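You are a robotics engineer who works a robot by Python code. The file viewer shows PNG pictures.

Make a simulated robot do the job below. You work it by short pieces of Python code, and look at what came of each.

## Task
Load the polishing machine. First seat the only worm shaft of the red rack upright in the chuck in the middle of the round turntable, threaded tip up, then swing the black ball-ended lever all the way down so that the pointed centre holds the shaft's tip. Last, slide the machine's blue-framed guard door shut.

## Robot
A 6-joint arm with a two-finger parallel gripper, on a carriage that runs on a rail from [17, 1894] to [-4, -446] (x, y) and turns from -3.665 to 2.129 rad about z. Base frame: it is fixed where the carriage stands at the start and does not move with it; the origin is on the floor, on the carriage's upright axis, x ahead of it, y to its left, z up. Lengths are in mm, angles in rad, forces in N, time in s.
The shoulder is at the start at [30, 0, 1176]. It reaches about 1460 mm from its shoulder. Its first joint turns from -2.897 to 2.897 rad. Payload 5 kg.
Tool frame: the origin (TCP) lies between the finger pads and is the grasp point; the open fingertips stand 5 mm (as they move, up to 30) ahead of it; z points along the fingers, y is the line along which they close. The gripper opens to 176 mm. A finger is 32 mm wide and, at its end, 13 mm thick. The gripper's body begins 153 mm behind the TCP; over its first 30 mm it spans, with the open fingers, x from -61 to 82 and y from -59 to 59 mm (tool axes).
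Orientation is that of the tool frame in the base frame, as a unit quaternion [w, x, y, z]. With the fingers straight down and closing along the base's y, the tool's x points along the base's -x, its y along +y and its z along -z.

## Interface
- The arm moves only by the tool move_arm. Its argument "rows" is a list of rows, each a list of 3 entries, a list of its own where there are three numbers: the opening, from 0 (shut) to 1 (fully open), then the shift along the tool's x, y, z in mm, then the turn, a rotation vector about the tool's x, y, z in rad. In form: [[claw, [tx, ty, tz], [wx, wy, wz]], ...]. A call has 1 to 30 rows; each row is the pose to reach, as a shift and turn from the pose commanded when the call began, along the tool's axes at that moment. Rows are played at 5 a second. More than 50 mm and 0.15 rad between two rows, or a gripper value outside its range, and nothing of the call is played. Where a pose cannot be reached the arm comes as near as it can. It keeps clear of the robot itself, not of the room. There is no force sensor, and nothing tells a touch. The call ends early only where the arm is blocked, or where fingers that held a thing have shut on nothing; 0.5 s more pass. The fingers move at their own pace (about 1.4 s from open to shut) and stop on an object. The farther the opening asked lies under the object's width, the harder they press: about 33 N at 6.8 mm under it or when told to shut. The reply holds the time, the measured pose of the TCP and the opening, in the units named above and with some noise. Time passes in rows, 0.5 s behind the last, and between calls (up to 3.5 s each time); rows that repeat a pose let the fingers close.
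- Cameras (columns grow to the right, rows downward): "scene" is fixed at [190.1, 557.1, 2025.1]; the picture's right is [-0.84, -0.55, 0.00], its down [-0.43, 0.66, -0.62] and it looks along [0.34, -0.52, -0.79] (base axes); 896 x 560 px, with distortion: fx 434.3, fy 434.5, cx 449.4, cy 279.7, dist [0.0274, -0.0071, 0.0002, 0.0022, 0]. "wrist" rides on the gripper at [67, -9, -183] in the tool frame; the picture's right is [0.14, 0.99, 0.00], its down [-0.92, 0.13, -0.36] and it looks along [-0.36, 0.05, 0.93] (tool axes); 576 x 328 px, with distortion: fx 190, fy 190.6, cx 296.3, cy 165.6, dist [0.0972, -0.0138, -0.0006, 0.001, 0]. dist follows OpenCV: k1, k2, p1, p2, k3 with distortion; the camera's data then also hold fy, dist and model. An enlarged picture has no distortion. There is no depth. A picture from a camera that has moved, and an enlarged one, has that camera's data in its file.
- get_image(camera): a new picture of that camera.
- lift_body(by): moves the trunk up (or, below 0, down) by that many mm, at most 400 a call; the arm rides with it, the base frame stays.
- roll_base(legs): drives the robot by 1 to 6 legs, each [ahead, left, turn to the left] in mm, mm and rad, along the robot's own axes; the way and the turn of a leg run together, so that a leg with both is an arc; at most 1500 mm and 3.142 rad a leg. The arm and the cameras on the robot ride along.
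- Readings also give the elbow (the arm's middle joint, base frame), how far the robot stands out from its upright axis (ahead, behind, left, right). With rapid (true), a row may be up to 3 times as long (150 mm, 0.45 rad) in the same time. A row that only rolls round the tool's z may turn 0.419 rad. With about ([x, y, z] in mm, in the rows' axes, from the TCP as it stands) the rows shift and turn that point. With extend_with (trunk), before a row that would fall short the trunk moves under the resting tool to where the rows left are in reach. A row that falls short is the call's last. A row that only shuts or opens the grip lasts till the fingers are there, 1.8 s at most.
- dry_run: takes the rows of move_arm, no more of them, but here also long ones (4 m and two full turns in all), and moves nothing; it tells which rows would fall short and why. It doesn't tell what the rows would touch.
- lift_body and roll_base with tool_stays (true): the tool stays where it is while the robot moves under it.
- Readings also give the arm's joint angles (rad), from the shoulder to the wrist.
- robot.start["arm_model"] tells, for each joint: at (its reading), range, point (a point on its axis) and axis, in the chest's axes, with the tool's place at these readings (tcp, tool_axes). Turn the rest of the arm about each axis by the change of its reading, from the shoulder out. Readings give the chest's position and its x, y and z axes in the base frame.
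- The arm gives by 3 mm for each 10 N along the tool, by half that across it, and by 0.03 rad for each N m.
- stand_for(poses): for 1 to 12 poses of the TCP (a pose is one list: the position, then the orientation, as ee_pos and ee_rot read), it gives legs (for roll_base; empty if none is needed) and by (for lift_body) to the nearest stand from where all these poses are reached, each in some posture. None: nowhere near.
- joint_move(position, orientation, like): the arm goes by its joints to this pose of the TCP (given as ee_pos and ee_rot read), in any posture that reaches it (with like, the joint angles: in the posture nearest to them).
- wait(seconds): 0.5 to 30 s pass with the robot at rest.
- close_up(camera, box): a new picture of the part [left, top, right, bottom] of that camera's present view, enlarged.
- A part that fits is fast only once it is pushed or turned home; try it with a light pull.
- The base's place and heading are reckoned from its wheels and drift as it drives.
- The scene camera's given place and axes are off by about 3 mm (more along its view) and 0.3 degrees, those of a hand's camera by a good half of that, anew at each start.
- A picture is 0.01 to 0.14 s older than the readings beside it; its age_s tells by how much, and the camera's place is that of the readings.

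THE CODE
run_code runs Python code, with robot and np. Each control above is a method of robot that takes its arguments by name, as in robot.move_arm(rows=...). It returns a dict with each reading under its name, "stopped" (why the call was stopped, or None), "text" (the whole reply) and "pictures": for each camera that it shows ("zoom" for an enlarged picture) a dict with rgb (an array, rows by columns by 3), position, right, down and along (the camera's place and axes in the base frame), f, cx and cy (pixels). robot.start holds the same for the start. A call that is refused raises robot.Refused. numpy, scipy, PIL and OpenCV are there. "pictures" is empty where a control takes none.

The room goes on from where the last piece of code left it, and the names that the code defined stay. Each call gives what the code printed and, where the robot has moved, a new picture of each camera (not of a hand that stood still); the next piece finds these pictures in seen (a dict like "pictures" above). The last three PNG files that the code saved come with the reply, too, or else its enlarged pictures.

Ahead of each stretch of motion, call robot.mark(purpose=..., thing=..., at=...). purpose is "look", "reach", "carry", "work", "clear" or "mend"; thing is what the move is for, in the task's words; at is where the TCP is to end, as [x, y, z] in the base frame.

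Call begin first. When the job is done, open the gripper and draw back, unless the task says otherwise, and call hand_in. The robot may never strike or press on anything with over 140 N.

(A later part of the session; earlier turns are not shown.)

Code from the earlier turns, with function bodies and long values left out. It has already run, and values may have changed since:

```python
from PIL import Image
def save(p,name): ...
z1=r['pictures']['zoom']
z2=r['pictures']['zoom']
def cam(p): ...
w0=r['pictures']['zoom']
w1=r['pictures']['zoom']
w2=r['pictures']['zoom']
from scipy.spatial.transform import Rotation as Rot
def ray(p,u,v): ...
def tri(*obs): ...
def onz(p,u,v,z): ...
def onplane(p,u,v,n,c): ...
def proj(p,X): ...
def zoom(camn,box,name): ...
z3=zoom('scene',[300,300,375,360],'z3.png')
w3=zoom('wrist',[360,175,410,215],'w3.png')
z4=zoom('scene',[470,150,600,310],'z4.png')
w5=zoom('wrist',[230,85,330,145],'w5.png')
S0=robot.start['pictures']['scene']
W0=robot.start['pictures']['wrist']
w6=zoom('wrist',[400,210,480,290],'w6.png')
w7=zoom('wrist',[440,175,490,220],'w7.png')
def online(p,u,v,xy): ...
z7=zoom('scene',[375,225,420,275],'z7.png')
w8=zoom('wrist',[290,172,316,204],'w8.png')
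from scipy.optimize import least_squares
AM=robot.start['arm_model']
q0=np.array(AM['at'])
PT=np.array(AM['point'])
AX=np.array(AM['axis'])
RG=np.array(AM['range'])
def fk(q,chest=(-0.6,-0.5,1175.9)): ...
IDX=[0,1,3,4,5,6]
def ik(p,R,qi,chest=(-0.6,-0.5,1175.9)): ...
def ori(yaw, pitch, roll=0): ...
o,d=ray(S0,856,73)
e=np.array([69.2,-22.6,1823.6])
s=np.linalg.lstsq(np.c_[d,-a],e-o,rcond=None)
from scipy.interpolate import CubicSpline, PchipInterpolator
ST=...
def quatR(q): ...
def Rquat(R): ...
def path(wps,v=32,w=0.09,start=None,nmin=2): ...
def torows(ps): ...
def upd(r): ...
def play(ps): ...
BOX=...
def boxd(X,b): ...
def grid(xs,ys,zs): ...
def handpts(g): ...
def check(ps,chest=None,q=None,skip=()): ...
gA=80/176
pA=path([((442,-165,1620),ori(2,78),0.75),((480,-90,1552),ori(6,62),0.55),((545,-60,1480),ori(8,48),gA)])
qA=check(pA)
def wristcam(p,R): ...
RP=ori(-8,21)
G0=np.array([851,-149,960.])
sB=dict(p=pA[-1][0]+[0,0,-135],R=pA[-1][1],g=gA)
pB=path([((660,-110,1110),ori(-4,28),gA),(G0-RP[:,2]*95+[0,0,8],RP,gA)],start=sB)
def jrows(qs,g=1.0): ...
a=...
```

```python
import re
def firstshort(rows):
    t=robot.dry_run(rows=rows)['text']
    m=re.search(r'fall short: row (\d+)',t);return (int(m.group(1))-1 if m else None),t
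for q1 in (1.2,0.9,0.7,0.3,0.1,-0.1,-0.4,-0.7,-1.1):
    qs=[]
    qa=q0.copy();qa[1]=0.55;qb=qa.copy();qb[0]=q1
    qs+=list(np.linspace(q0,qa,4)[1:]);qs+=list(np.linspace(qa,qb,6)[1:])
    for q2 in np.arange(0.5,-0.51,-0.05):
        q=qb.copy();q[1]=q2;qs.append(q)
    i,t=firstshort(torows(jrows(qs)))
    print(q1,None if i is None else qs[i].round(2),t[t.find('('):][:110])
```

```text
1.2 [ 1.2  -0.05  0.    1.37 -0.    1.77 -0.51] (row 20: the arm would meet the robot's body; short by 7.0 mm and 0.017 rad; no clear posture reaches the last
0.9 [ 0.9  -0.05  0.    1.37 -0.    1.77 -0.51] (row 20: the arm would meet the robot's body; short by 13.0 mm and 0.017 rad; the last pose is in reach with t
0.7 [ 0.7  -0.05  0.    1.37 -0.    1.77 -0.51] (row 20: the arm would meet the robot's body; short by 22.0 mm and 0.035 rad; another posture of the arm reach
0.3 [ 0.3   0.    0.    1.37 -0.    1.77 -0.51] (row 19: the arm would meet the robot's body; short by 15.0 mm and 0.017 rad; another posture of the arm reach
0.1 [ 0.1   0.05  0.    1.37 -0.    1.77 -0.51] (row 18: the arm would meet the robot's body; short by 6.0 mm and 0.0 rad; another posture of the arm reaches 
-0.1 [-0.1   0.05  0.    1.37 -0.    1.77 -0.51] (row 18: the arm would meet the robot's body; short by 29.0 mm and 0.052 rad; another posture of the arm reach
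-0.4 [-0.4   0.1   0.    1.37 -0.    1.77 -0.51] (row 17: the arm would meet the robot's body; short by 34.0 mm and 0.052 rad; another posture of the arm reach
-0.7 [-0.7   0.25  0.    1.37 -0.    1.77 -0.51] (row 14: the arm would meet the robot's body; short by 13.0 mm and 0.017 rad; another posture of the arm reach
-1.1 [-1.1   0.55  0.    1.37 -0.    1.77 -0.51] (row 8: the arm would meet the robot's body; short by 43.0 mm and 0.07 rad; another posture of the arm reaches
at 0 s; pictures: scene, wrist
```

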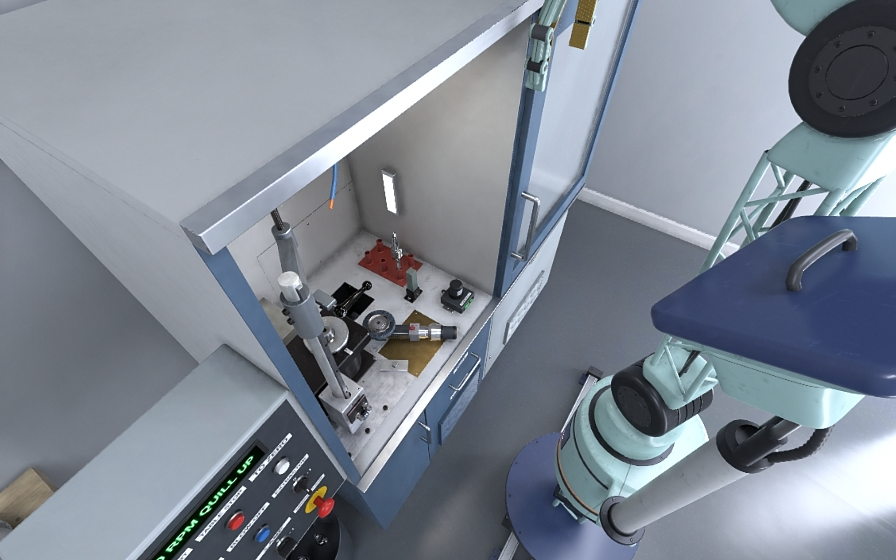

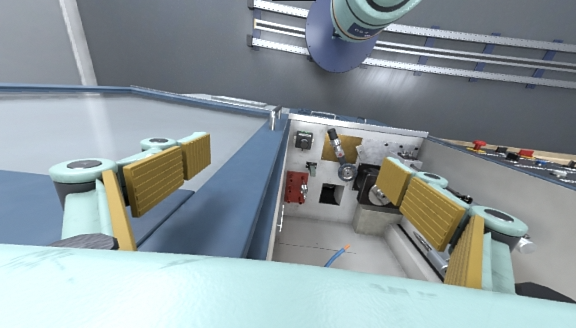

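```python
qA,e=ik(np.array([415,-490,1350.]),ori(5,50),[1.2,0.1,0,2.1,-1.2,1.0,0.5],ST['chest']);print(qA.round(2),e)
n=18;k=np.arange(n);vel=np.minimum(1,np.minimum(k+1,n-k)/3.0);u=np.cumsum(vel)/vel.sum()
pA=[]
for a in u:
    q=q0+(qA-q0)*a**1.35;q[0]=q0[0]+(qA[0]-q0[0])*(1-(1-a)**1.4);q[1]=q0[1]+(qA[1]-q0[1])*a
    p,R,_=fk(q,ST['chest']);pA.append((p,R,1+(gA-1)*a))
pA[-1]=(np.array([415,-490,1350.]),ori(5,50),gA)
check(pA)
print([p.round() for p,_,_ in pA])
print(max(np.linalg.norm(pA[i+1][0]-pA[i][0]) for i in range(n-1)),max(Rot.from_matrix(pA[i+1][1].T@pA[i][1]).magnitude() for i in range(n-1)))
print(robot.dry_run(rows=torows(pA))['text'])
ch=ST['chest']+[4.7,520,0]
s=dict(p=pA[-1][0]+[4.7,520,0],R=pA[-1][1],g=gA)
c=wristcam(s['p'],s['R']);print([(n_,proj(c,X)) for n_,X in dict(ball=(628,190,1316),hub=(628,272,1316),tip=(807,222,1245),chuck=(807,222,1016),shaft=(851,-149,960)).items()])
def sim(s,q,wps,nm,**kw):
    ps=path(wps,start=s);print(nm,end=' ');q=check(ps,chest=ch,q=q,**kw);return dict(p=ps[-1][0],R=ps[-1][1],g=ps[-1][2]),q
s,q=sim(s,qA,[((620,-90,1110),ori(-4,28),gA),(G0-RP[:,2]*95+[0,0,8],RP,gA)],'pre')
s,q=sim(s,q,[(G0,RP,gA)],'grasp')
s,q=sim(s,q,[(G0+[0,0,80],RP,0.2)],'lift')
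RC=ori(35,21)
s,q=sim(s,q,[((830,-60,1140),ori(8,21),0.2),((790,140,1156),RC,0.2),((807,222,1156),RC,0.2)],'carry')
s,q=sim(s,q,[((807,222,1100),RC,0.2)],'seat')
s,q=sim(s,q,[((700,147,1140),RC,0.4)],'back')
for roll in (90,-90):
    RL=ori(0,25,roll)
    s2,q2=sim(s,q,[((560,120,1250),ori(15,25,roll*0.6),0.3),((560,190,1345),RL,0.3),((628,190,1316),RL,0.3)],'lever')
    wp=[]
    for a in (30,60,90):
        Rx=Rot.from_euler('x',a,degrees=True).as_matrix();wp.append((np.array([628,272,1316])+Rx@[0,-82,0],Rx@RL,0.1))
    s2,q2=sim(s2,q2,wp,'swing')
```

```text
[ 1.24  0.11  0.    2.02  0.83  1.   -1.79] 1.6518146510432244e-13
n 18 ik 0.0 qend [ 1.24  0.11  0.    2.02  0.83  1.   -1.79] q4max 2.02 dqmax 0.1 {'lintel': (0, 'hand', 2), 'rwall': (1, 'hand', 2)}
[array([ 460., -252., 1628.]), array([ 455., -268., 1621.]), array([ 450., -290., 1607.]), array([ 445., -310., 1591.]), array([ 441., -329., 1574.]), array([ 438., -347., 1556.]), array([ 435., -363., 1538.]), array([ 432., -379., 1519.]), array([ 430., -394., 1500.]), array([ 428., -408., 1482.]), array([ 427., -422., 1464.]), array([ 425., -436., 1445.]), array([ 423., -449., 1427.]), array([ 420., -461., 1409.]), array([ 418., -473., 1390.]), array([ 416., -483., 1370.]), array([ 415., -488., 1357.]), array([ 415., -490., 1350.])]
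26.57303761316228 0.06300117091853377
every row is in reach
[('ball', array([352. , 207.7])), ('hub', array([388.5, 213.7])), ('tip', array([335.1, 202.3])), ('chuck', array([334.5, 143.2])), ('shaft', array([237.9, 119.5]))]
pre n 18 ik 0.0 qend [ 0.97  0.9   0.    1.88  2.16  0.98 -2.82] q4max 2.12 dqmax 0.11 {'rwall': (51, 'hand', 17), 'stone': (28, 'hand', 17), 'charger': (63, 'hand', 17)}
grasp n 5 ik 0.0 qend [ 0.89  1.    0.    1.72  2.21  0.92 -2.78] q4max 1.87 dqmax 0.05 {'rwall': (39, 'hand', 4), 'stone': (13, 'hand', 4), 'charger': (21, 'hand', 4), 'grinder': (28, 'hand', 4), 'lamp': (61, 'hand', 3)}
lift n 4 ik 0.0 qend [ 0.89  0.9   0.    1.73  2.15  0.86 -2.69] q4max 1.73 dqmax 0.03 {'rwall': (43, 'hand', 0), 'stone': (25, 'hand', 0), 'charger': (34, 'hand', 0), 'grinder': (41, 'hand', 0), 'lamp': (43, 'hand', 1)}
carry n 15 ik 0.0 qend [ 0.74  0.66  0.    1.97  1.57  1.15 -2.59] q4max 1.97 dqmax 0.09 {'lintel': (68, 'arm', 14), 'rwall': (55, 'hand', 0), 'column': (41, 'hand', 14), 'lever': (12, 'hand', 14), 'centre': (58, 'hand', 14), 'lamp': (59, 'hand', 0)}
seat n 4 ik 0.0 qend [ 0.74  0.73  0.    1.98  1.61  1.15 -2.68] q4max 1.98 dqmax 0.03 {'lintel': (69, 'arm', 3), 'column': (41, 'hand', 3), 'lever': (21, 'hand', 0), 'centre': (66, 'hand', 0)}
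back n 6 ik 0.0 qend [ 0.93  0.66  0.    2.01  1.43  1.23 -2.65] q4max 2.01 dqmax 0.04 {'column': (41, 'hand', 0), 'lever': (63, 'hand', 1)}
lever n 25 ik 0.0 qend [ 0.85  0.13  0.    2.39  1.92  0.81 -0.92] q4max 2.43 dqmax 0.12 {'lever': (0, 'hand', 23)}
swing n 19 ik 0.0 qend [0.93 0.57 0.   2.46 1.78 1.55 0.1 ] q4max 2.46 dqmax 0.08 {'column': (0, 'hand', 14), 'lever': (0, 'hand', 0)}
lever n 20 ik 112.8 qend [ 0.69  0.03  0.    2.16  1.09  0.49 -3.  ] q4max 2.22 dqmax 0.1 {'lever': (0, 'hand', 18)}
swing n 19 ik 112.1 qend [ 0.93  0.56  0.    2.45  1.77  1.54 -3.  ] q4max 2.45 dqmax 0.08 {'column': (0, 'hand', 14), 'lever': (0, 'hand', 0)}
at 0 s; pictures: scene, wrist
```

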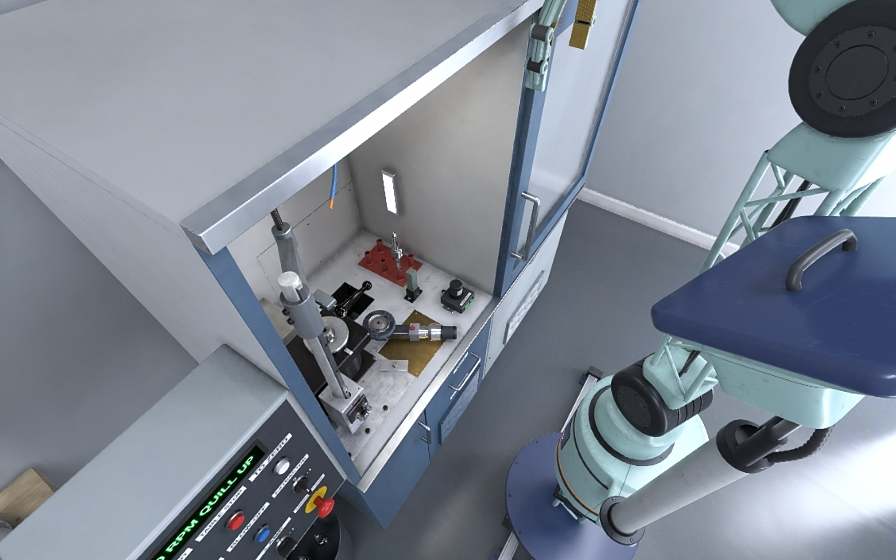

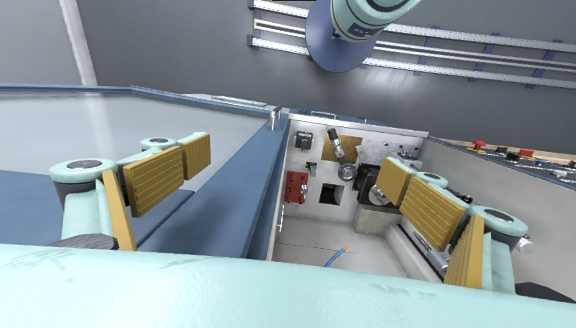

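```python
pA=path([((405,-338,1628),ori(0,88),0.9),((385,-430,1520),ori(2,72),0.68),((415,-490,1350),ori(5,48),gA)],v=30)
check(pA)
for i in range(7): check(pA[i:i+2])
print([p.round() for p,_,_ in pA])
print(robot.dry_run(rows=torows(pA))['text'])
```

```text
n 17 ik 0.0 qend [ 1.26  0.11  0.    2.04  0.88  1.01 -1.84] q4max 2.04 dqmax 0.13 {'lintel': (19, 'hand', 1), 'rwall': (19, 'hand', 0)}
n 2 ik 0.0 qend [ 0.59 -0.01  0.    1.38  0.    1.77 -0.59] q4max 1.38 dqmax 0.05 {'lintel': (19, 'hand', 1), 'rwall': (19, 'hand', 0)}
n 2 ik 0.0 qend [ 0.65 -0.01  0.    1.38  0.01  1.76 -0.65] q4max 1.38 dqmax 0.06 {'lintel': (19, 'hand', 0), 'rwall': (21, 'hand', 0)}
n 2 ik 0.0 qend [ 0.71 -0.01  0.    1.38  0.02  1.75 -0.71] q4max 1.38 dqmax 0.06 {'lintel': (24, 'hand', 0), 'rwall': (32, 'hand', 0)}
n 2 ik 0.0 qend [ 0.76 -0.    0.    1.38  0.03  1.73 -0.76] q4max 1.38 dqmax 0.05 {'lintel': (35, 'hand', 0), 'rwall': (45, 'hand', 0)}
n 2 ik 0.0 qend [ 0.82 -0.    0.    1.41  0.06  1.69 -0.81] q4max 1.41 dqmax 0.06 {'lintel': (44, 'hand', 0), 'rwall': (55, 'hand', 0)}
n 2 ik 0.0 qend [ 0.88 -0.01  0.    1.47  0.1   1.6  -0.88] q4max 1.47 dqmax 0.08 {'lintel': (52, 'hand', 0), 'rwall': (64, 'hand', 0)}
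n 2 ik 0.0 qend [ 0.94 -0.02  0.    1.54  0.16  1.51 -0.96] q4max 1.54 dqmax 0.1 {'lintel': (65, 'hand', 0)}
[array([ 456., -254., 1631.]), array([ 441., -275., 1631.]), array([ 424., -299., 1630.]), array([ 411., -322., 1629.]), array([ 403., -344., 1627.]), array([ 397., -364., 1616.]), array([ 392., -384., 1594.]), array([ 388., -403., 1568.]), array([ 386., -419., 1540.]), array([ 385., -433., 1515.]), array([ 386., -445., 1490.]), array([ 389., -456., 1465.]), array([ 392., -467., 1439.]), array([ 398., -476., 1412.]), array([ 405., -483., 1384.]), array([ 411., -488., 1362.]), array([ 415., -490., 1350.])]
every row is in reach
at 0 s; pictures: scene, wrist
```

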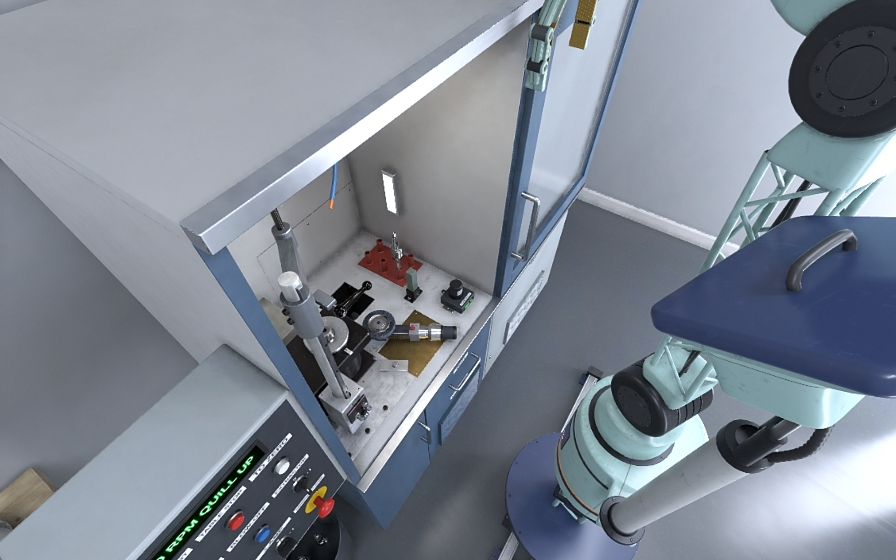

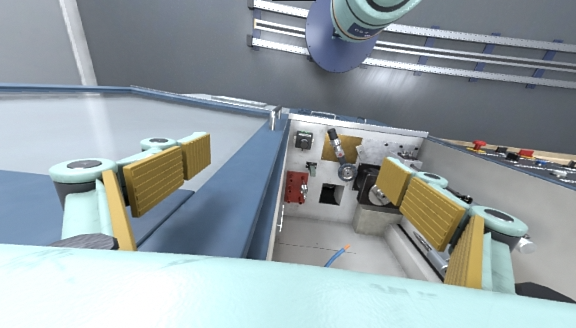

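```python
robot.mark(purpose="reach",thing="worm shaft",at=[420,30,1350])
r=play(pA)
print(r['text'])
```

```text
t 4.1 stopped None pos [413.4, -490.5, 1353.8] err [-1.6 -0.5  3.8] rot err [0.0005 0.0003 0.0008] gap 79.5 q [1.264, 0.108, 0.0, 2.032, 0.873, 1.019, -1.838] chest [-0.5, -0.4, 1175.9]
t: 4.1
ee_pos: [413.4, -490.5, 1353.8]
ee_rot: [0.358, -0.041, 0.933, 0.016]
finger_gap: 79.5
joint angles: [1.264, 0.108, 0.0, 2.032, 0.873, 1.019, -1.838]
elbow: [63.7, -109.0, 1814.4]
joints allow a turn about the tool's z of: [4.712, -1.047]
trunk travel left (down, up): [-143.0, 207.0]
robot x, y, heading: [-0.1, -3.1, 0.0]
stands out: [449.0, 247.0, 2125.0, 677.0]
chest position: [-0.5, -0.4, 1175.9]
chest axes: [[1.0, 0.0, -0.0001], [0.0, 1.0, -0.0001], [0.0001, 0.0001, 1.0]]
at 4 s; pictures: scene, wrist
```

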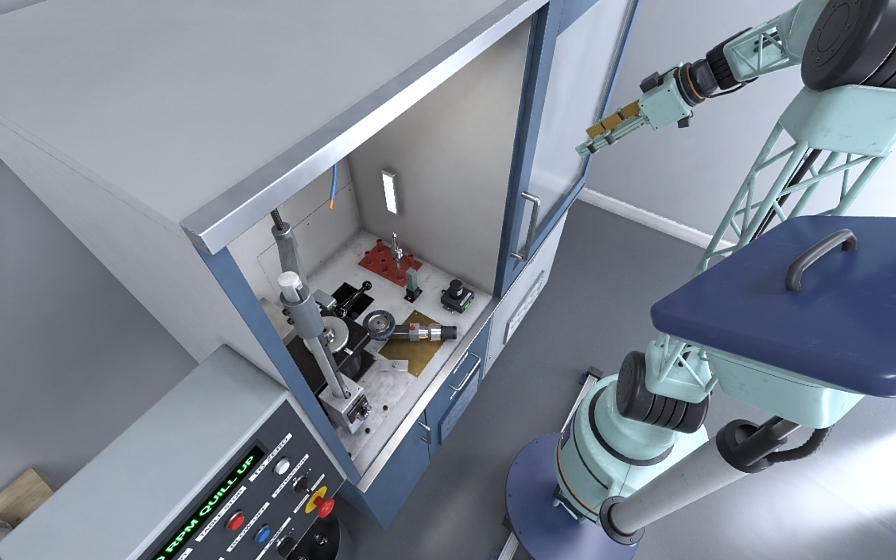

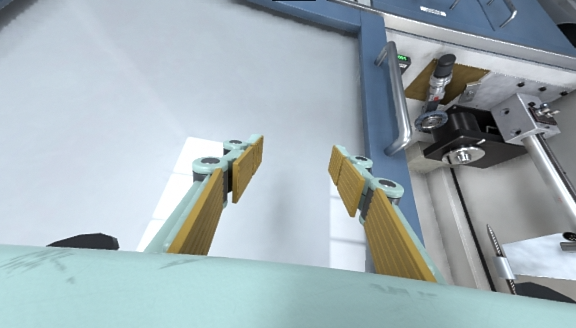

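```python
WA=seen['wrist'];print(cam(WA))
a0=zoom('scene',[570,30,770,170],'a0.png')
a1=zoom('wrist',[435,135,495,180],'a1.png')
a2=zoom('wrist',[470,200,576,290],'a2.png')
a3=robot.close_up(camera='wrist',box=[350,30,440,160])['pictures']['zoom']
print(a1['position'],a2['position'],a3['position'])
```

```text
{'position': array([ 243.7, -513.8, 1445.4]), 'right': array([-0.1898,  0.9774, -0.093 ]), 'down': array([0.4304, 0.168 , 0.8869]), 'along': array([ 0.8825,  0.1283, -0.4525]), 'f': 190.0, 'cx': 296.3, 'cy': 165.6, 'fy': 190.6, 'dist': array([ 0.0972, -0.0138, -0.0006,  0.001 ,  0.    ]), 'model': 'radial', 'age_s': 0.019}
[ 243.7 -513.8 1445.4] [ 243.7 -513.8 1445.4] [ 243.7 -513.8 1445.4]
at 4 s; pictures: a0.png, a1.png, a2.png
```

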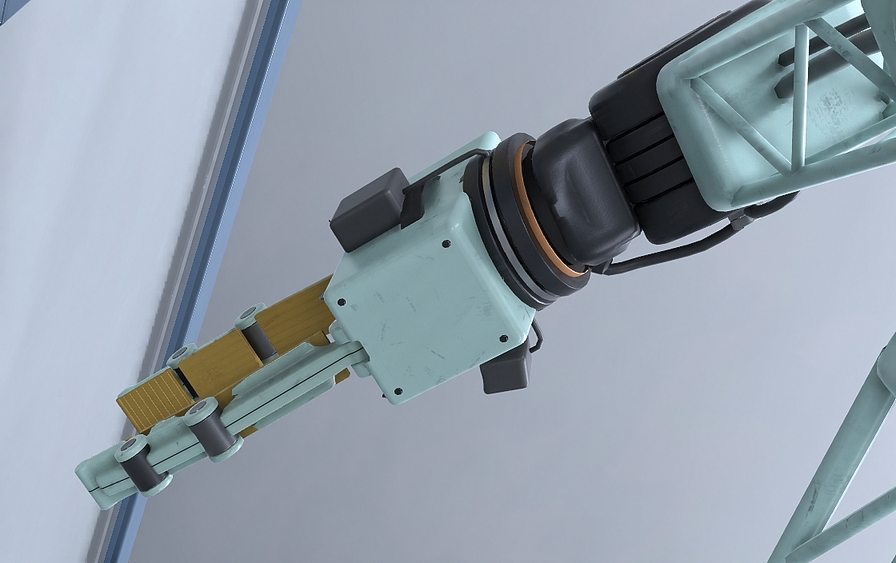

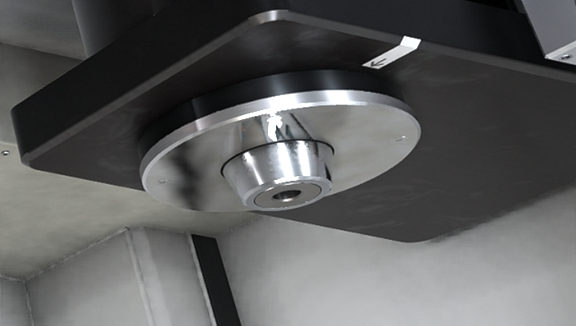

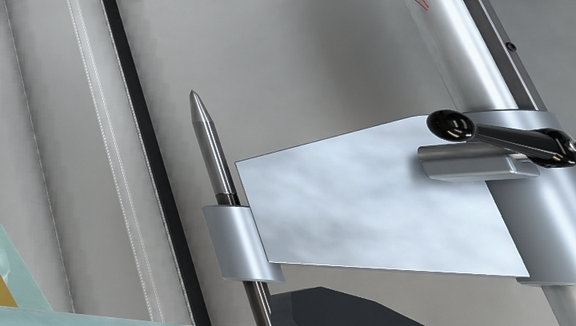

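```python
print('chuck',tri((z3,324,285),(w3,281,176),(a1,287,195)),tri((z3,324,285),(a1,287,195)),tri((w3,281,176),(a1,287,195)))
print('ctip',tri((w6,193,92),(a2,193,91)))
print('ball',tri((z2,576,142),(a2,450,125)))
robot.mark(purpose="reach",thing="worm shaft",at=[420,30,1350])
r=robot.roll_base(legs=[[4.7,520,0]]);print(r['text'])
ST['p']=np.array(r['ee_pos'],float);upd(r)
```

```text
chuck (array([ 806.8,  222.2, 1016.6]), [4.2, 4.2, 0.3]) (array([ 809.2,  223.1, 1017.1]), [1.9, 1.9]) (array([ 801.5,  217.5, 1019.9]), [1.2, 1.2])
ctip (array([ 801.3,  218.3, 1251.4]), [1.2, 1.2])
ball (array([ 631.1,  191.3, 1308.8]), [1.9, 1.9])
t: 7.4
ee_pos: [419.8, 30.1, 1353.5]
ee_rot: [0.358, -0.041, 0.933, 0.016]
finger_gap: 79.5
joint angles: [1.262, 0.108, 0.0, 2.032, 0.873, 1.019, -1.836]
elbow: [70.3, 410.7, 1816.1]
trunk travel left (down, up): [-143.0, 207.0]
robot x, y, heading: [3.1, 522.2, 0.003]
stands out: [450.0, 247.0, 1604.0, 1198.0]
chest position: [6.0, 521.4, 1176.2]
chest axes: [[1.0, 0.0, -0.0002], [0.0, 1.0, -0.0001], [0.0002, 0.0001, 1.0]]
t 7.4 stopped None pos [419.8, 30.1, 1353.5] err [0. 0. 0.] rot err [0.0005 0.0003 0.0008] gap 79.5 q [1.262, 0.108, 0.0, 2.032, 0.873, 1.019, -1.836] chest [6.0, 521.4, 1176.2]
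at 7 s; pictures: scene, wrist
```

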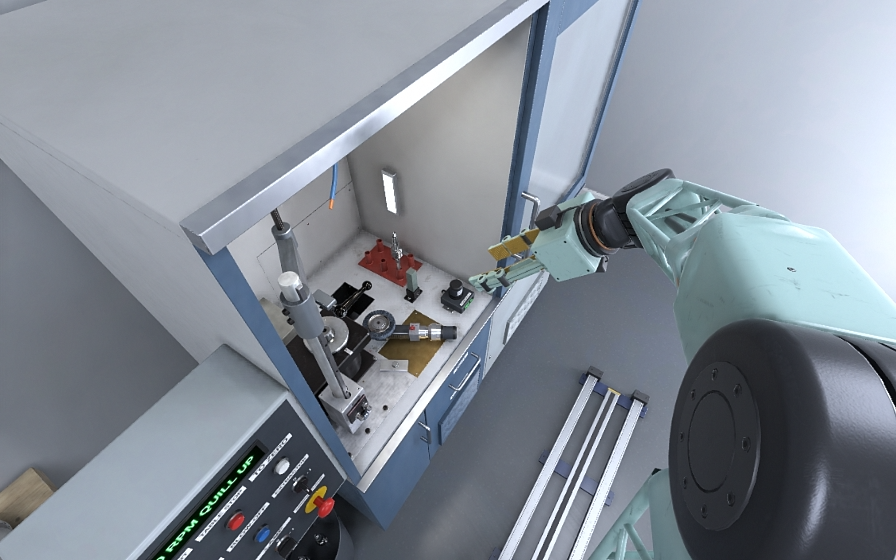

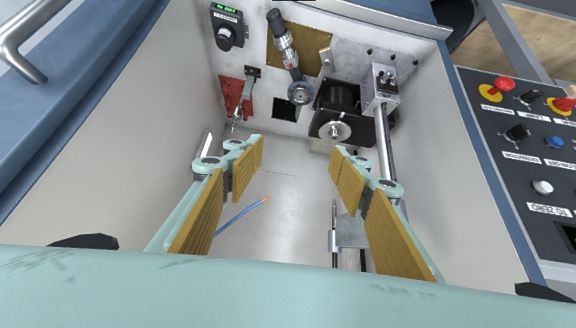

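```python
WB=seen['wrist'];print(cam(WB))
def up(p,name,k=2):
    im=Image.fromarray(np.asarray(p['rgb']).astype(np.uint8));im.resize((im.width*k,im.height*k),Image.BICUBIC).save(name)
b1=zoom('wrist',[310,116,360,144],'b1.png')
b2=zoom('wrist',[205,72,275,140],'b2.png')
b3=zoom('wrist',[310,190,370,240],'b3.png')
for b in (b1,b2,b3): print(cam(b))
```

```text
{'position': array([ 249.,    6., 1446.]), 'right': array([-0.1893,  0.9775, -0.0931]), 'down': array([0.4314, 0.1679, 0.8864]), 'along': array([ 0.8821,  0.1277, -0.4535]), 'f': 190.0, 'cx': 296.3, 'cy': 165.6, 'fy': 190.6, 'dist': array([ 0.0972, -0.0138, -0.0006,  0.001 ,  0.    ]), 'model': 'radial', 'age_s': 0.019}
{'position': array([ 249.,    6., 1446.]), 'right': array([-0.1893,  0.9775, -0.0931]), 'down': array([0.4314, 0.1679, 0.8864]), 'along': array([ 0.8821,  0.1277, -0.4535]), 'f': 2218.8, 'cx': -158.6, 'cy': 574.0, 'age_s': 0.019}
{'position': array([ 249.,    6., 1446.]), 'right': array([-0.1893,  0.9775, -0.0931]), 'down': array([0.4314, 0.1679, 0.8864]), 'along': array([ 0.8821,  0.1277, -0.4535]), 'f': 936.2, 'cx': 559.7, 'cy': 449.1, 'age_s': 0.019}
{'position': array([ 249.,    6., 1446.]), 'right': array([-0.1893,  0.9775, -0.0931]), 'down': array([0.4314, 0.1679, 0.8864]), 'along': array([ 0.8821,  0.1277, -0.4535]), 'f': 1261.2, 'cx': 2.5, 'cy': -159.0, 'age_s': 0.019}
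at 7 s; pictures: b1.png, b2.png, b3.png
```

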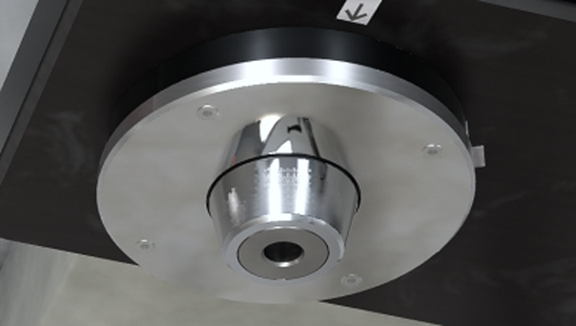

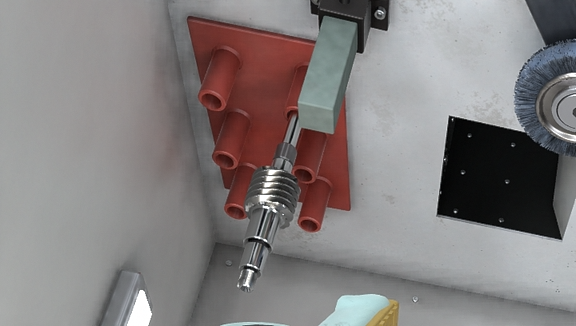

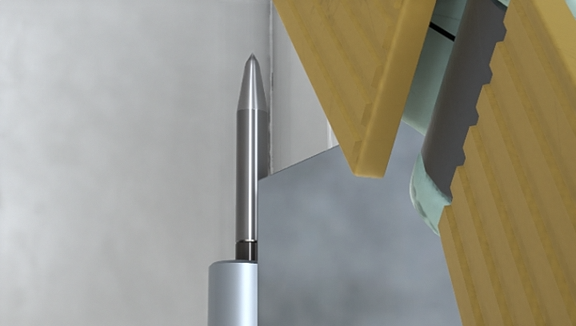

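```python
b4=zoom('wrist',[215,92,260,136],'b4.png')
print('chuck',tri((w3,281,176),(a1,287,195),(b1,284,253.5)),tri((z3,324,285),(b1,284,253.5)))
print('ctip',tri((w6,193,92),(a2,193,91),(b3,253,54)))
print('tip',tri((w8,305,266),(b2,244,287)),tri((z7,408,86),(b2,244,287)))
print('tube a',tri((w8,163,82),(b2,212,100)),tri((z7,594,345),(b2,212,100)))
print('tube c',tri((w8,261,315),(b2,309,224)),tri((z7,110,311),(b2,309,224)))
print('stone',tri((w1,304,123),(b2,317,118)),tri((z1,547,320),(b2,317,118)))
dep=(np.array([849,-151,960])-z7['position'])@z7['along'];print('mm/px',dep/z7['f'], (np.array([804,220,1018])-b1['position'])@b1['along']/b1['f'])
```

```text
chuck (array([ 801.2,  216.8, 1021.1]), [1.5, 1.2, 0.9]) (array([ 813.5,  221.2, 1013.1]), [0.3, 0.3])
ctip (array([ 800.5,  217. , 1252.1]), [1.4, 1.0, 0.5])
tip (array([ 841.7, -151. , 1054.5]), [0.1, 0.1]) (array([ 862.9, -156.5, 1040.1]), [0.4, 0.4])
tube a (array([ 843.7, -218.8,  882.1]), [1.0, 1.0]) (array([ 864.5, -225.7,  863.1]), [0.1, 0.1])
tube c (array([ 977.2, -147.4,  882.2]), [0.2, 0.2]) (array([1000.9, -152.3,  864.3]), [0.3, 0.3])
stone (array([ 762.7, -116.7,  955.3]), [0.7, 0.7]) (array([ 778.8, -120. ,  940.7]), [0.2, 0.2])
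mm/px 0.29146417828094984 0.320439561925365
at 7 s; pictures: b4.png
```

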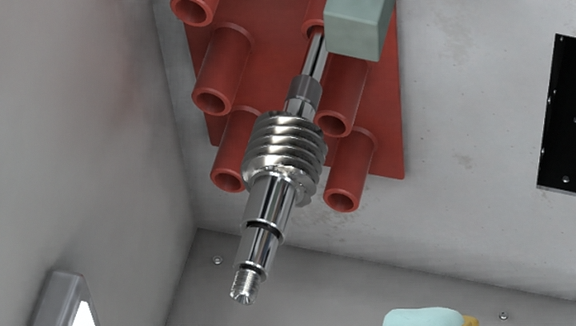

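```python
BOX['stone']=([748,-132,820],[780,-100,957]);BOX['charger']=([585,-225,820],[675,-135,918]);BOX['lever']=([610,174,1300],[695,290,1332])
G0=np.array([843,-151,967.]);gP=70/176
pB=path([((620,-90,1115),ori(-4,28),gA),(G0-RP[:,2]*90+[0,0,6],RP,gP)],v=32)
check(pB);d=robot.dry_run(rows=torows(pB))['text'];print(d)
if 'every row' in d:
    robot.mark(purpose="reach",thing="worm shaft",at=pB[-1][0].tolist())
    r=play(pB)
```

```text
n 18 ik 0.0 qend [ 0.98  0.89  0.    1.88  2.15  0.98 -2.82] q4max 2.12 dqmax 0.1 {'rwall': (53, 'hand', 17), 'stone': (24, 'hand', 17), 'charger': (60, 'hand', 17)}
every row is in reach
t 11.6 stopped None pos [758.2, -137.9, 1003.8] err [-1.6  1.4 -1.5] rot err [0.001  0.0026 0.0042] gap 71.3 q [0.979, 0.894, 0.0, 1.883, 2.143, 0.977, -2.812] chest [5.9, 521.7, 1176.2]
at 12 s; pictures: scene, wrist
```

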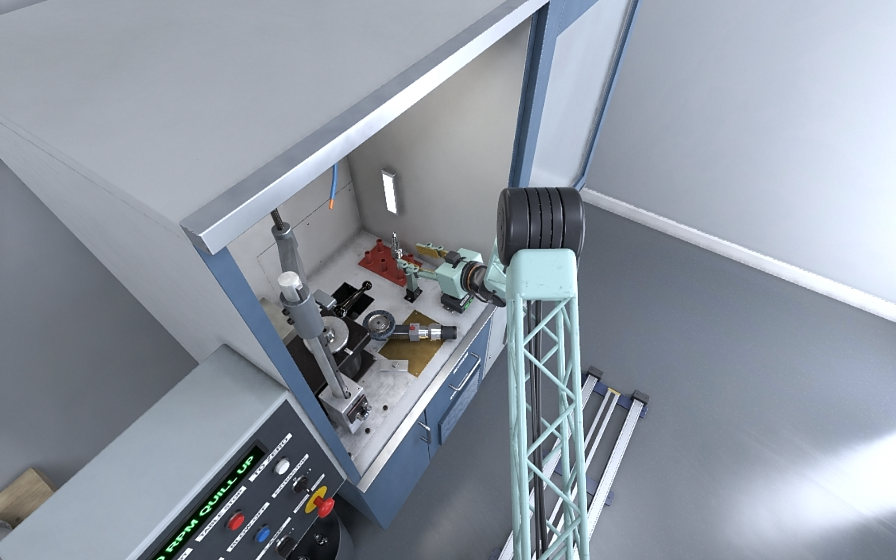

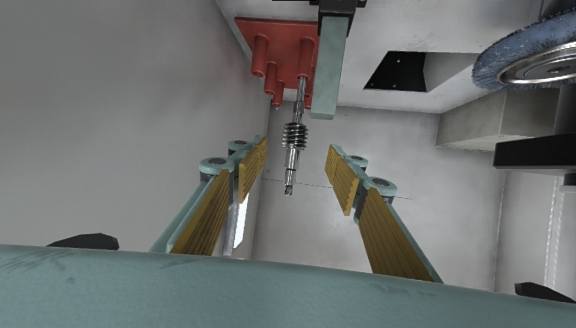

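```python
WC=seen['wrist'];rC=ST['last']
c1=zoom('wrist',[250,135,340,200],'c1.png')
c2=zoom('wrist',[255,65,345,130],'c2.png')
c3=zoom('scene',[365,220,485,320],'c3.png')
up(c1,'c1.png');up(c2,'c2.png')
print(cam(c1))
```

```text
{'position': array([ 563.8, -119.9, 1009.2]), 'right': array([ 0.0839,  0.9883, -0.1277]), 'down': array([0.0117, 0.1272, 0.9918]), 'along': array([ 9.964e-01, -8.470e-02, -9.000e-04]), 'f': 959.3, 'cx': 294.5, 'cy': 153.5, 'age_s': 0.027}
at 12 s; pictures: c3.png, c1.png, c2.png
```

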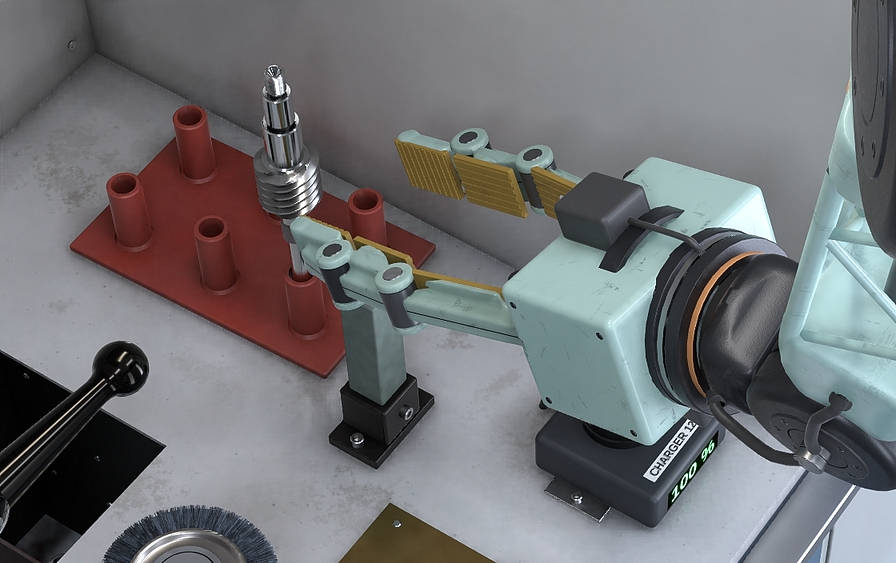

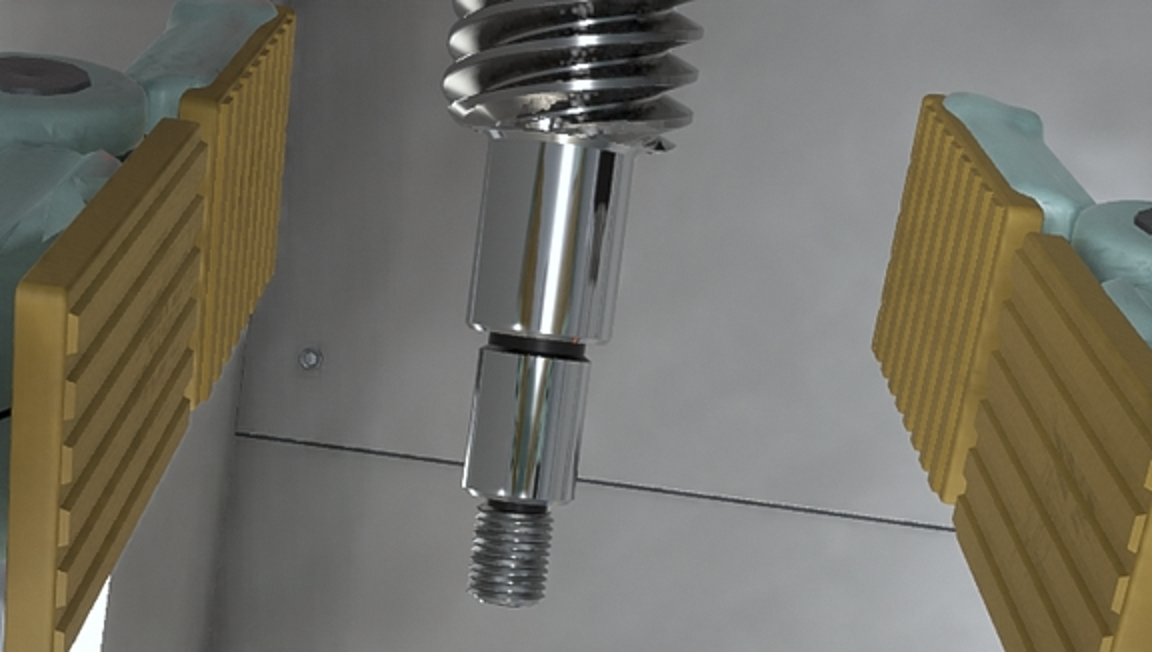

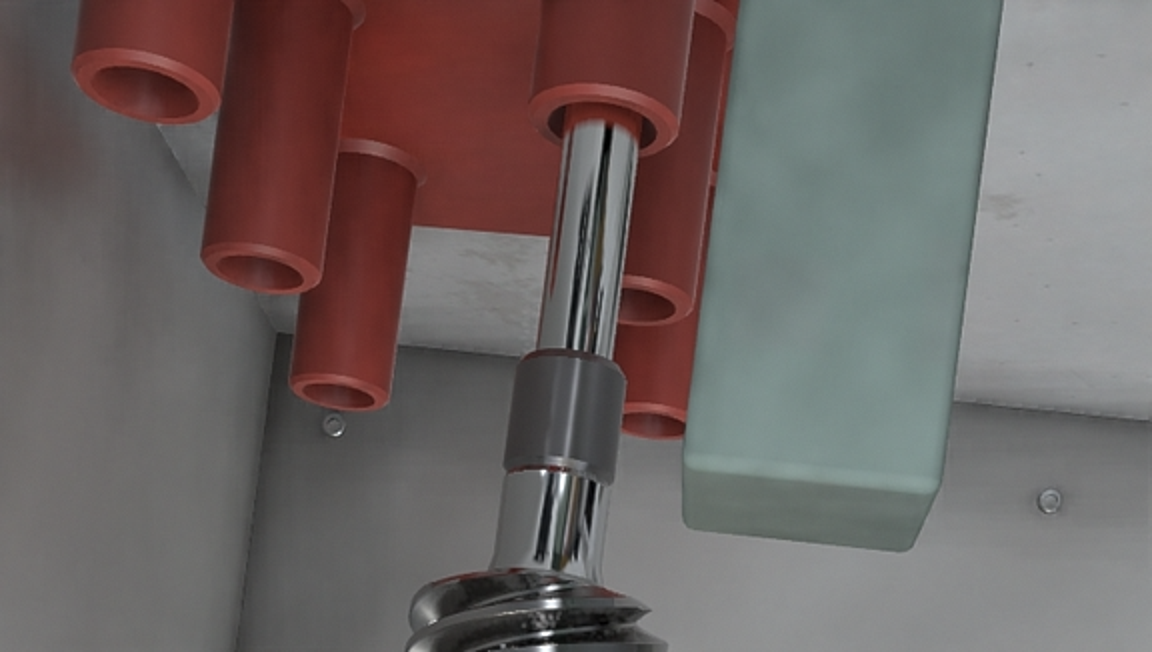

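```python
CAMR=quatR(robot.start['ee_rot']).T@np.c_[W0['right'],W0['down'],W0['along']]
print(CAMR.round(4), quatR(rC['ee_rot']).T@(WC['position']-rC['ee_pos']))
def h(U,V): return ((U+.5)/2-.5,(V+.5)/2-.5)
OBS={
'tip':[('S',z7,408,86),('0',w8,305,266),('B',b4,242,296),('C',c1,*h(507,601))],
'ta':[('S',z7,594,345),('0',w8,163,82),('B',b2,212,100),('C',c2,*h(146,88))],
'tm':[('0',w8,151,196),('B',b4,211,102),('C',c2,*h(260,270))],
'tb':[('S',z7,241,177),('0',w8,140,303),('B',b4,228,181),('C',c2,*h(340,393))],
'tc':[('S',z7,110,311),('0',w8,261,315),('B',b4,341,201)],
'ts':[('S',z7,466,490),('0',w8,291,97),('C',c2,*h(604,121))],
'sc1':[('S',z1,217,49),('B',b4,217,260),('C',c2,*h(333,426))],
'sc2':[('S',z2,391,45),('B',b4,507,315),('C',c2,*h(1049,501)),('0',w2,53,260)],
'chuck':[('S',z3,324,285),('0',w3,281,176),('A',a1,287,195),('B',b1,284,253.5)],
'ctip':[('0',w6,193,92),('A',a2,193,91),('B',b3,253,54)],
'ts1':[('S',z3,516,284),('0',w3,221,97),('B',b1,207,112)],
'ts2':[('S',z3,324,178),('0',w3,192,204),('B',b1,145,244),('A',a1,162,182)],
'ts3':[('0',w3,310,215),('B',b1,352,280)],
'ts4':[('A',a1,402,139),('B',b1,432,150)],
'ball':[('S',z2,576,142),('A',a2,450,125)],
'hubs':[('S',z3,514,128),('0',w7,310,151)],
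'h1':[('S',z1,134,387),('0',w1,332,265),('B',b2,437,216)],
'h2':[('S',z1,322,495),('0',w1,353,165),('B',b2,449,116)],
'hand1':[('S',z4,406,155),('0',w5,240,236)],
}
def adj(p,v,x,views):
    c=dict(cam(p));M=np.c_[p['right'],p['down'],p['along']];o=np.array(p['position'],float)
    if v=='S':
        o=o+M@x[0:3];M=M@Rot.from_rotvec(x[3:6]).as_matrix()
    else:
        o=o+M@x[6:9];M=M@Rot.from_rotvec(x[9:12]).as_matrix()
        if v in '0A':
            Rz=Rot.from_rotvec([0,0,x[14]]).as_matrix();o=Rz@o+[x[12],x[13],0];M=Rz@M
        if v in views:
            i=15+6*views.index(v);o=o+x[i:i+3];M=Rot.from_rotvec(x[i+3:i+6]).as_matrix()@M
    c['position']=o;c['right'],c['down'],c['along']=M.T;return c
def bundle(show=True):
    global BX,BV,PTS
    views=sorted({o[0] for L in OBS.values() for o in L}-{'S'});names=list(OBS)
    sig=np.r_[3,3,6,[.0052]*3,[1.7]*3,[.003]*3,2,3,.003,np.tile([.4,.4,.4,.001,.001,.001],len(views))];n=len(sig)
    X0=np.array([tri(*[o[1:] for o in OBS[k]])[0] for k in names])
    def res(z):
        x=z[:n]*sig;P=z[n:].reshape(-1,3);r=list(z[:n])
        for k,X in zip(names,P):
            for v,p,u,w in OBS[k]:
                c=adj(p,v,x,views);Y=X-c['position'];d=Y@c['along'];s=np.hypot(1.0,0.0003*c['f'])
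                r+=[(c['cx']+c['f']*(Y@c['right'])/d-u)/s,(c['cy']+c['f']*(Y@c['down'])/d-w)/s]
        return np.array(r)
    s=least_squares(res,np.r_[np.zeros(n),X0.ravel()],loss='soft_l1',f_scale=2)
    cov=np.linalg.inv(s.jac.T@s.jac);sd=np.sqrt(np.diag(cov))
    BX=s.x[:n]*sig;BV=views;PTS=dict(zip(names,s.x[n:].reshape(-1,3)))
    print('rms',np.sqrt(np.mean(s.fun[n:]**2)).round(2),'max',np.abs(s.fun[n:]).max().round(1),'scene',BX[:6].round(4),'wrist',BX[6:12].round(4),'odo',BX[12:15].round(4))
    if show:
        for k,e in zip(names,sd[n:].reshape(-1,3)): print(k,PTS[k].round(1),e.round(1))
np.set_printoptions(suppress=True)
bundle()
def C(p,v): return adj(p,v,BX,BV)
xy=(PTS['tip'][:2]+PTS['ts'][:2])/2
for nm,p,U,V in [('tip',c1,507,601),('j2top',c1,517,496),('j1top',c1,539,335),('wormtop',c1,560,145),('wormbot',c2,548,577),('collar top',c2,557,475),('collar bot',c2,571,372),('tube',c2,604,121)]:
    print(nm,online(C(p,'C'),*h(U,V),xy))
print('mm/px(2x)',((np.r_[xy,950]-c2['position'])@c2['along'])/c2['f']/2,((np.r_[xy,950]-c1['position'])@c1['along'])/c1['f']/2)
```

```text
[[ 1.380e-01 -9.227e-01 -3.598e-01]
 [ 9.904e-01  1.288e-01  4.970e-02]
 [ 5.000e-04 -3.633e-01  9.317e-01]] [  65.35721961   -8.41317593 -183.85367093]
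rms 0.5 max 2.9 scene [ 1.8963 -0.9518  5.4428 -0.0001  0.0031  0.0023] wrist [ 0.7953  1.215  -0.228  -0.002   0.0003  0.0012] odo [ 0.9874  0.4943 -0.0003]
tip [ 846.2 -149.6 1055.1] [1.3 1.8 1.5]
ta [ 848.2 -217.9  881.8] [1.8 1.9 1.8]
tm [ 916.7 -216.2  882. ] [1.9 1.9 1.8]
tb [ 984.1 -214.1  882.3] [1.9 2.  1.8]
tc [ 981.9 -146.3  883.2] [2.  2.  2.1]
ts [ 847.1 -149.9  881.2] [1.8 1.8 1.8]
sc1 [1113.7 -244.1  852.1] [2.5 2.1 2.1]
sc2 [1116.   -43.8  851.8] [2.3 2.  2. ]
chuck [ 803.8  218.5 1023.5] [1.8 1.9 1.8]
ctip [ 803.   218.5 1254.5] [1.8 2.  1.6]
ts1 [ 769.5  180.7 1002.5] [1.8 1.9 1.8]
ts2 [ 841.4  184.  1002.4] [1.8 1.9 1.8]
ts3 [ 838.1  255.9 1002.9] [2.3 2.1 2.2]
ts4 [ 764.1  251.5 1004.1] [2. 2. 2.]
ball [ 627.6  187.2 1311.7] [1.4 1.9 1.5]
hubs [ 616.7  267.1 1316.5] [1.5 1.8 1.4]
h1 [999.4 -31.8 828.4] [2.4 2.1 2.5]
h2 [865.8 -31.4 827.1] [2.1 2.  2.4]
hand1 [ 511.8 -308.4 1250.1] [1.4 2.  2.4]
tip [ 846.7 -149.5 1055.2]
j2top [ 846.6 -150.  1039.6]
j1top [ 846.6 -149.7 1015.5]
wormtop [ 846.6 -150.2  987.1]
wormbot [ 846.7 -149.6  947.3]
collar top [ 846.6 -150.1  932.6]
collar bot [ 846.6 -150.   917.7]
tube [ 846.6 -149.8  881.4]
mm/px(2x) 0.14350200866119905 0.14822906325693957
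at 12 s; pictures: none, as the robot has not moved
```

```python
def tcp_from_cam(p):
    M=np.c_[p['right'],p['down'],p['along']];R=M@CAMR.T;return np.array(p['position'])-R@np.array([67,-9,-183.]),R
for nm,p,cmd,Rc in [('0',W0,robot.start['ee_pos'],ori(0,90)),('A',WA,pA[-1][0],pA[-1][1]),('B',WB,[419.8,30.1,1353.5],pA[-1][1]),('C',WC,ST['p'],ST['R'])]:
    t,R=tcp_from_cam(p);print(nm,t.round(1),(t-cmd).round(1),Rot.from_matrix(R@Rc.T).as_rotvec().round(4))
print('fk',fk(ST['q'],ST['chest'])[0].round(1))
for i in range(3):
    g=robot.get_image(camera='wrist');print({k:v for k,v in g.items() if k not in('pictures',)},g['pictures']['wrist']['position'])
# pad tip corners in the tool frame, assuming the given gap
t,R=tcp_from_cam(WC);cc=C(c1,'C')
for nm,U,V,s in [('L lo',294,10,-1),('L hi',275,272,-1),('R lo',924,97,1),('R hi',872,350,1),('L lo back',222,97,-1),('L hi back',198,408,-1),('R lo back',1003,203,1),('R hi back',942,500,1)]:
    o,d=ray(cc,*h(U,V));o=R.T@(o-t);d=R.T@d;print(nm,(o+d*(s*35.65-o[1])/d[1]).round(1))
```

```text
0 [ 462.4 -242.5 1632.4] [-1.9  0.9  1.5] [-0.  0.  0.]
A [ 414.4 -489.6 1354.1] [-0.6  0.4  4.1] [-0.0005  0.001   0.0016]
B [ 419.6   30.1 1354.5] [-0.2 -0.   1. ] [-0.0007  0.002   0.001 ]
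C [ 758.1 -137.1 1005.6] [-1.7  2.2  0.3] [0.0016 0.0028 0.0051]
fk [ 758.7 -137.8 1003.8]
{'stopped': None, 'text': 'taken', 'taken': ''} [ 563.8 -119.9 1009.2]
{'stopped': None, 'text': 'taken', 'taken': ''} [ 563.8 -119.9 1009.2]
{'stopped': None, 'text': 'taken', 'taken': ''} [ 563.8 -119.9 1009.2]
L lo [ 11.9 -35.6  39.7]
L hi [-22.4 -35.6  42.5]
R lo [16.7 35.6 19.4]
R hi [-13.4  35.6  19.1]
L lo back [ 14.6 -35.6  -9. ]
L hi back [-17.  -35.6 -10.3]
R lo back [ 18.1  35.6 -21.8]
R hi back [-10.4  35.6 -24.1]
at 12 s; pictures: none, as the robot has not moved
```

```python
err=tcp_from_cam(WC)[0]-ST['p']
G1=np.array([846.6,-149.8,968.])-RP@[0,1.6,3]-err
ps=path([(G1,RP,gP)],v=24);check(ps)
robot.mark(purpose="reach",thing="worm shaft",at=G1.tolist())
r=play(ps+[(G1,RP,0.0)])
```

```text
n 6 ik 0.0 qend [ 0.9   0.99  0.    1.72  2.19  0.91 -2.77] q4max 1.87 dqmax 0.04 {'rwall': (40, 'hand', 5), 'stone': (14, 'hand', 5), 'charger': (23, 'hand', 5), 'grinder': (38, 'hand', 5), 'lamp': (56, 'hand', 5)}
t 14.8 stopped None pos [844.3, -154.0, 968.0] err [-1.  -0.8 -0.7] rot err [ 0.0019  0.007  -0.0003] gap 35.9 q [0.899, 0.986, 0.0, 1.717, 2.192, 0.908, -2.763] chest [5.8, 521.7, 1176.2]
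at 15 s; pictures: scene, wrist
```

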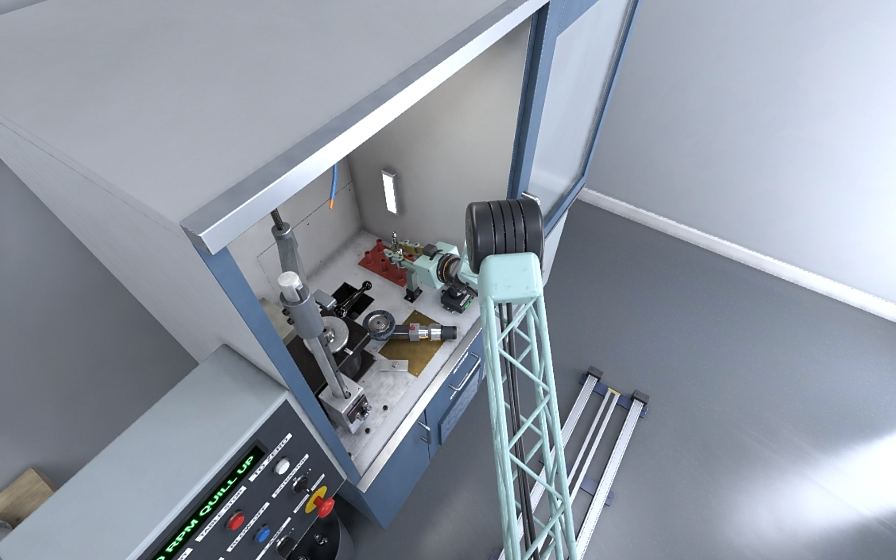

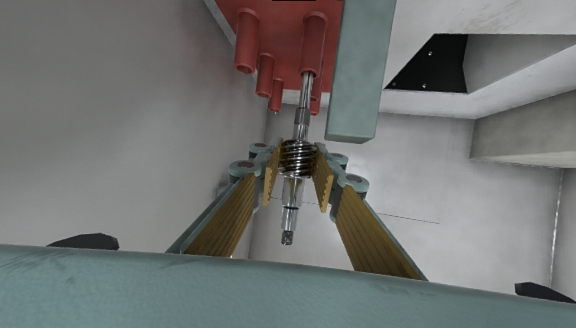

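```python
WD=seen['wrist'];rD=ST['last']
t,R=tcp_from_cam(WD);print(t.round(1),(t-ST['p']).round(1),Rot.from_matrix(R@ST['R'].T).as_rotvec().round(4))
d3=zoom('scene',[365,220,445,290],'d3.png')
d1=zoom('wrist',[245,185,335,250],'d1.png');up(d1,'d1.png')
d2=zoom('wrist',[240,58,345,130],'d2.png');up(d2,'d2.png')
```

```text
[ 843.4 -153.6  970.2] [-1.9 -0.4  1.4] [ 0.0005  0.0044 -0.0002]
at 15 s; pictures: d3.png, d1.png, d2.png
```

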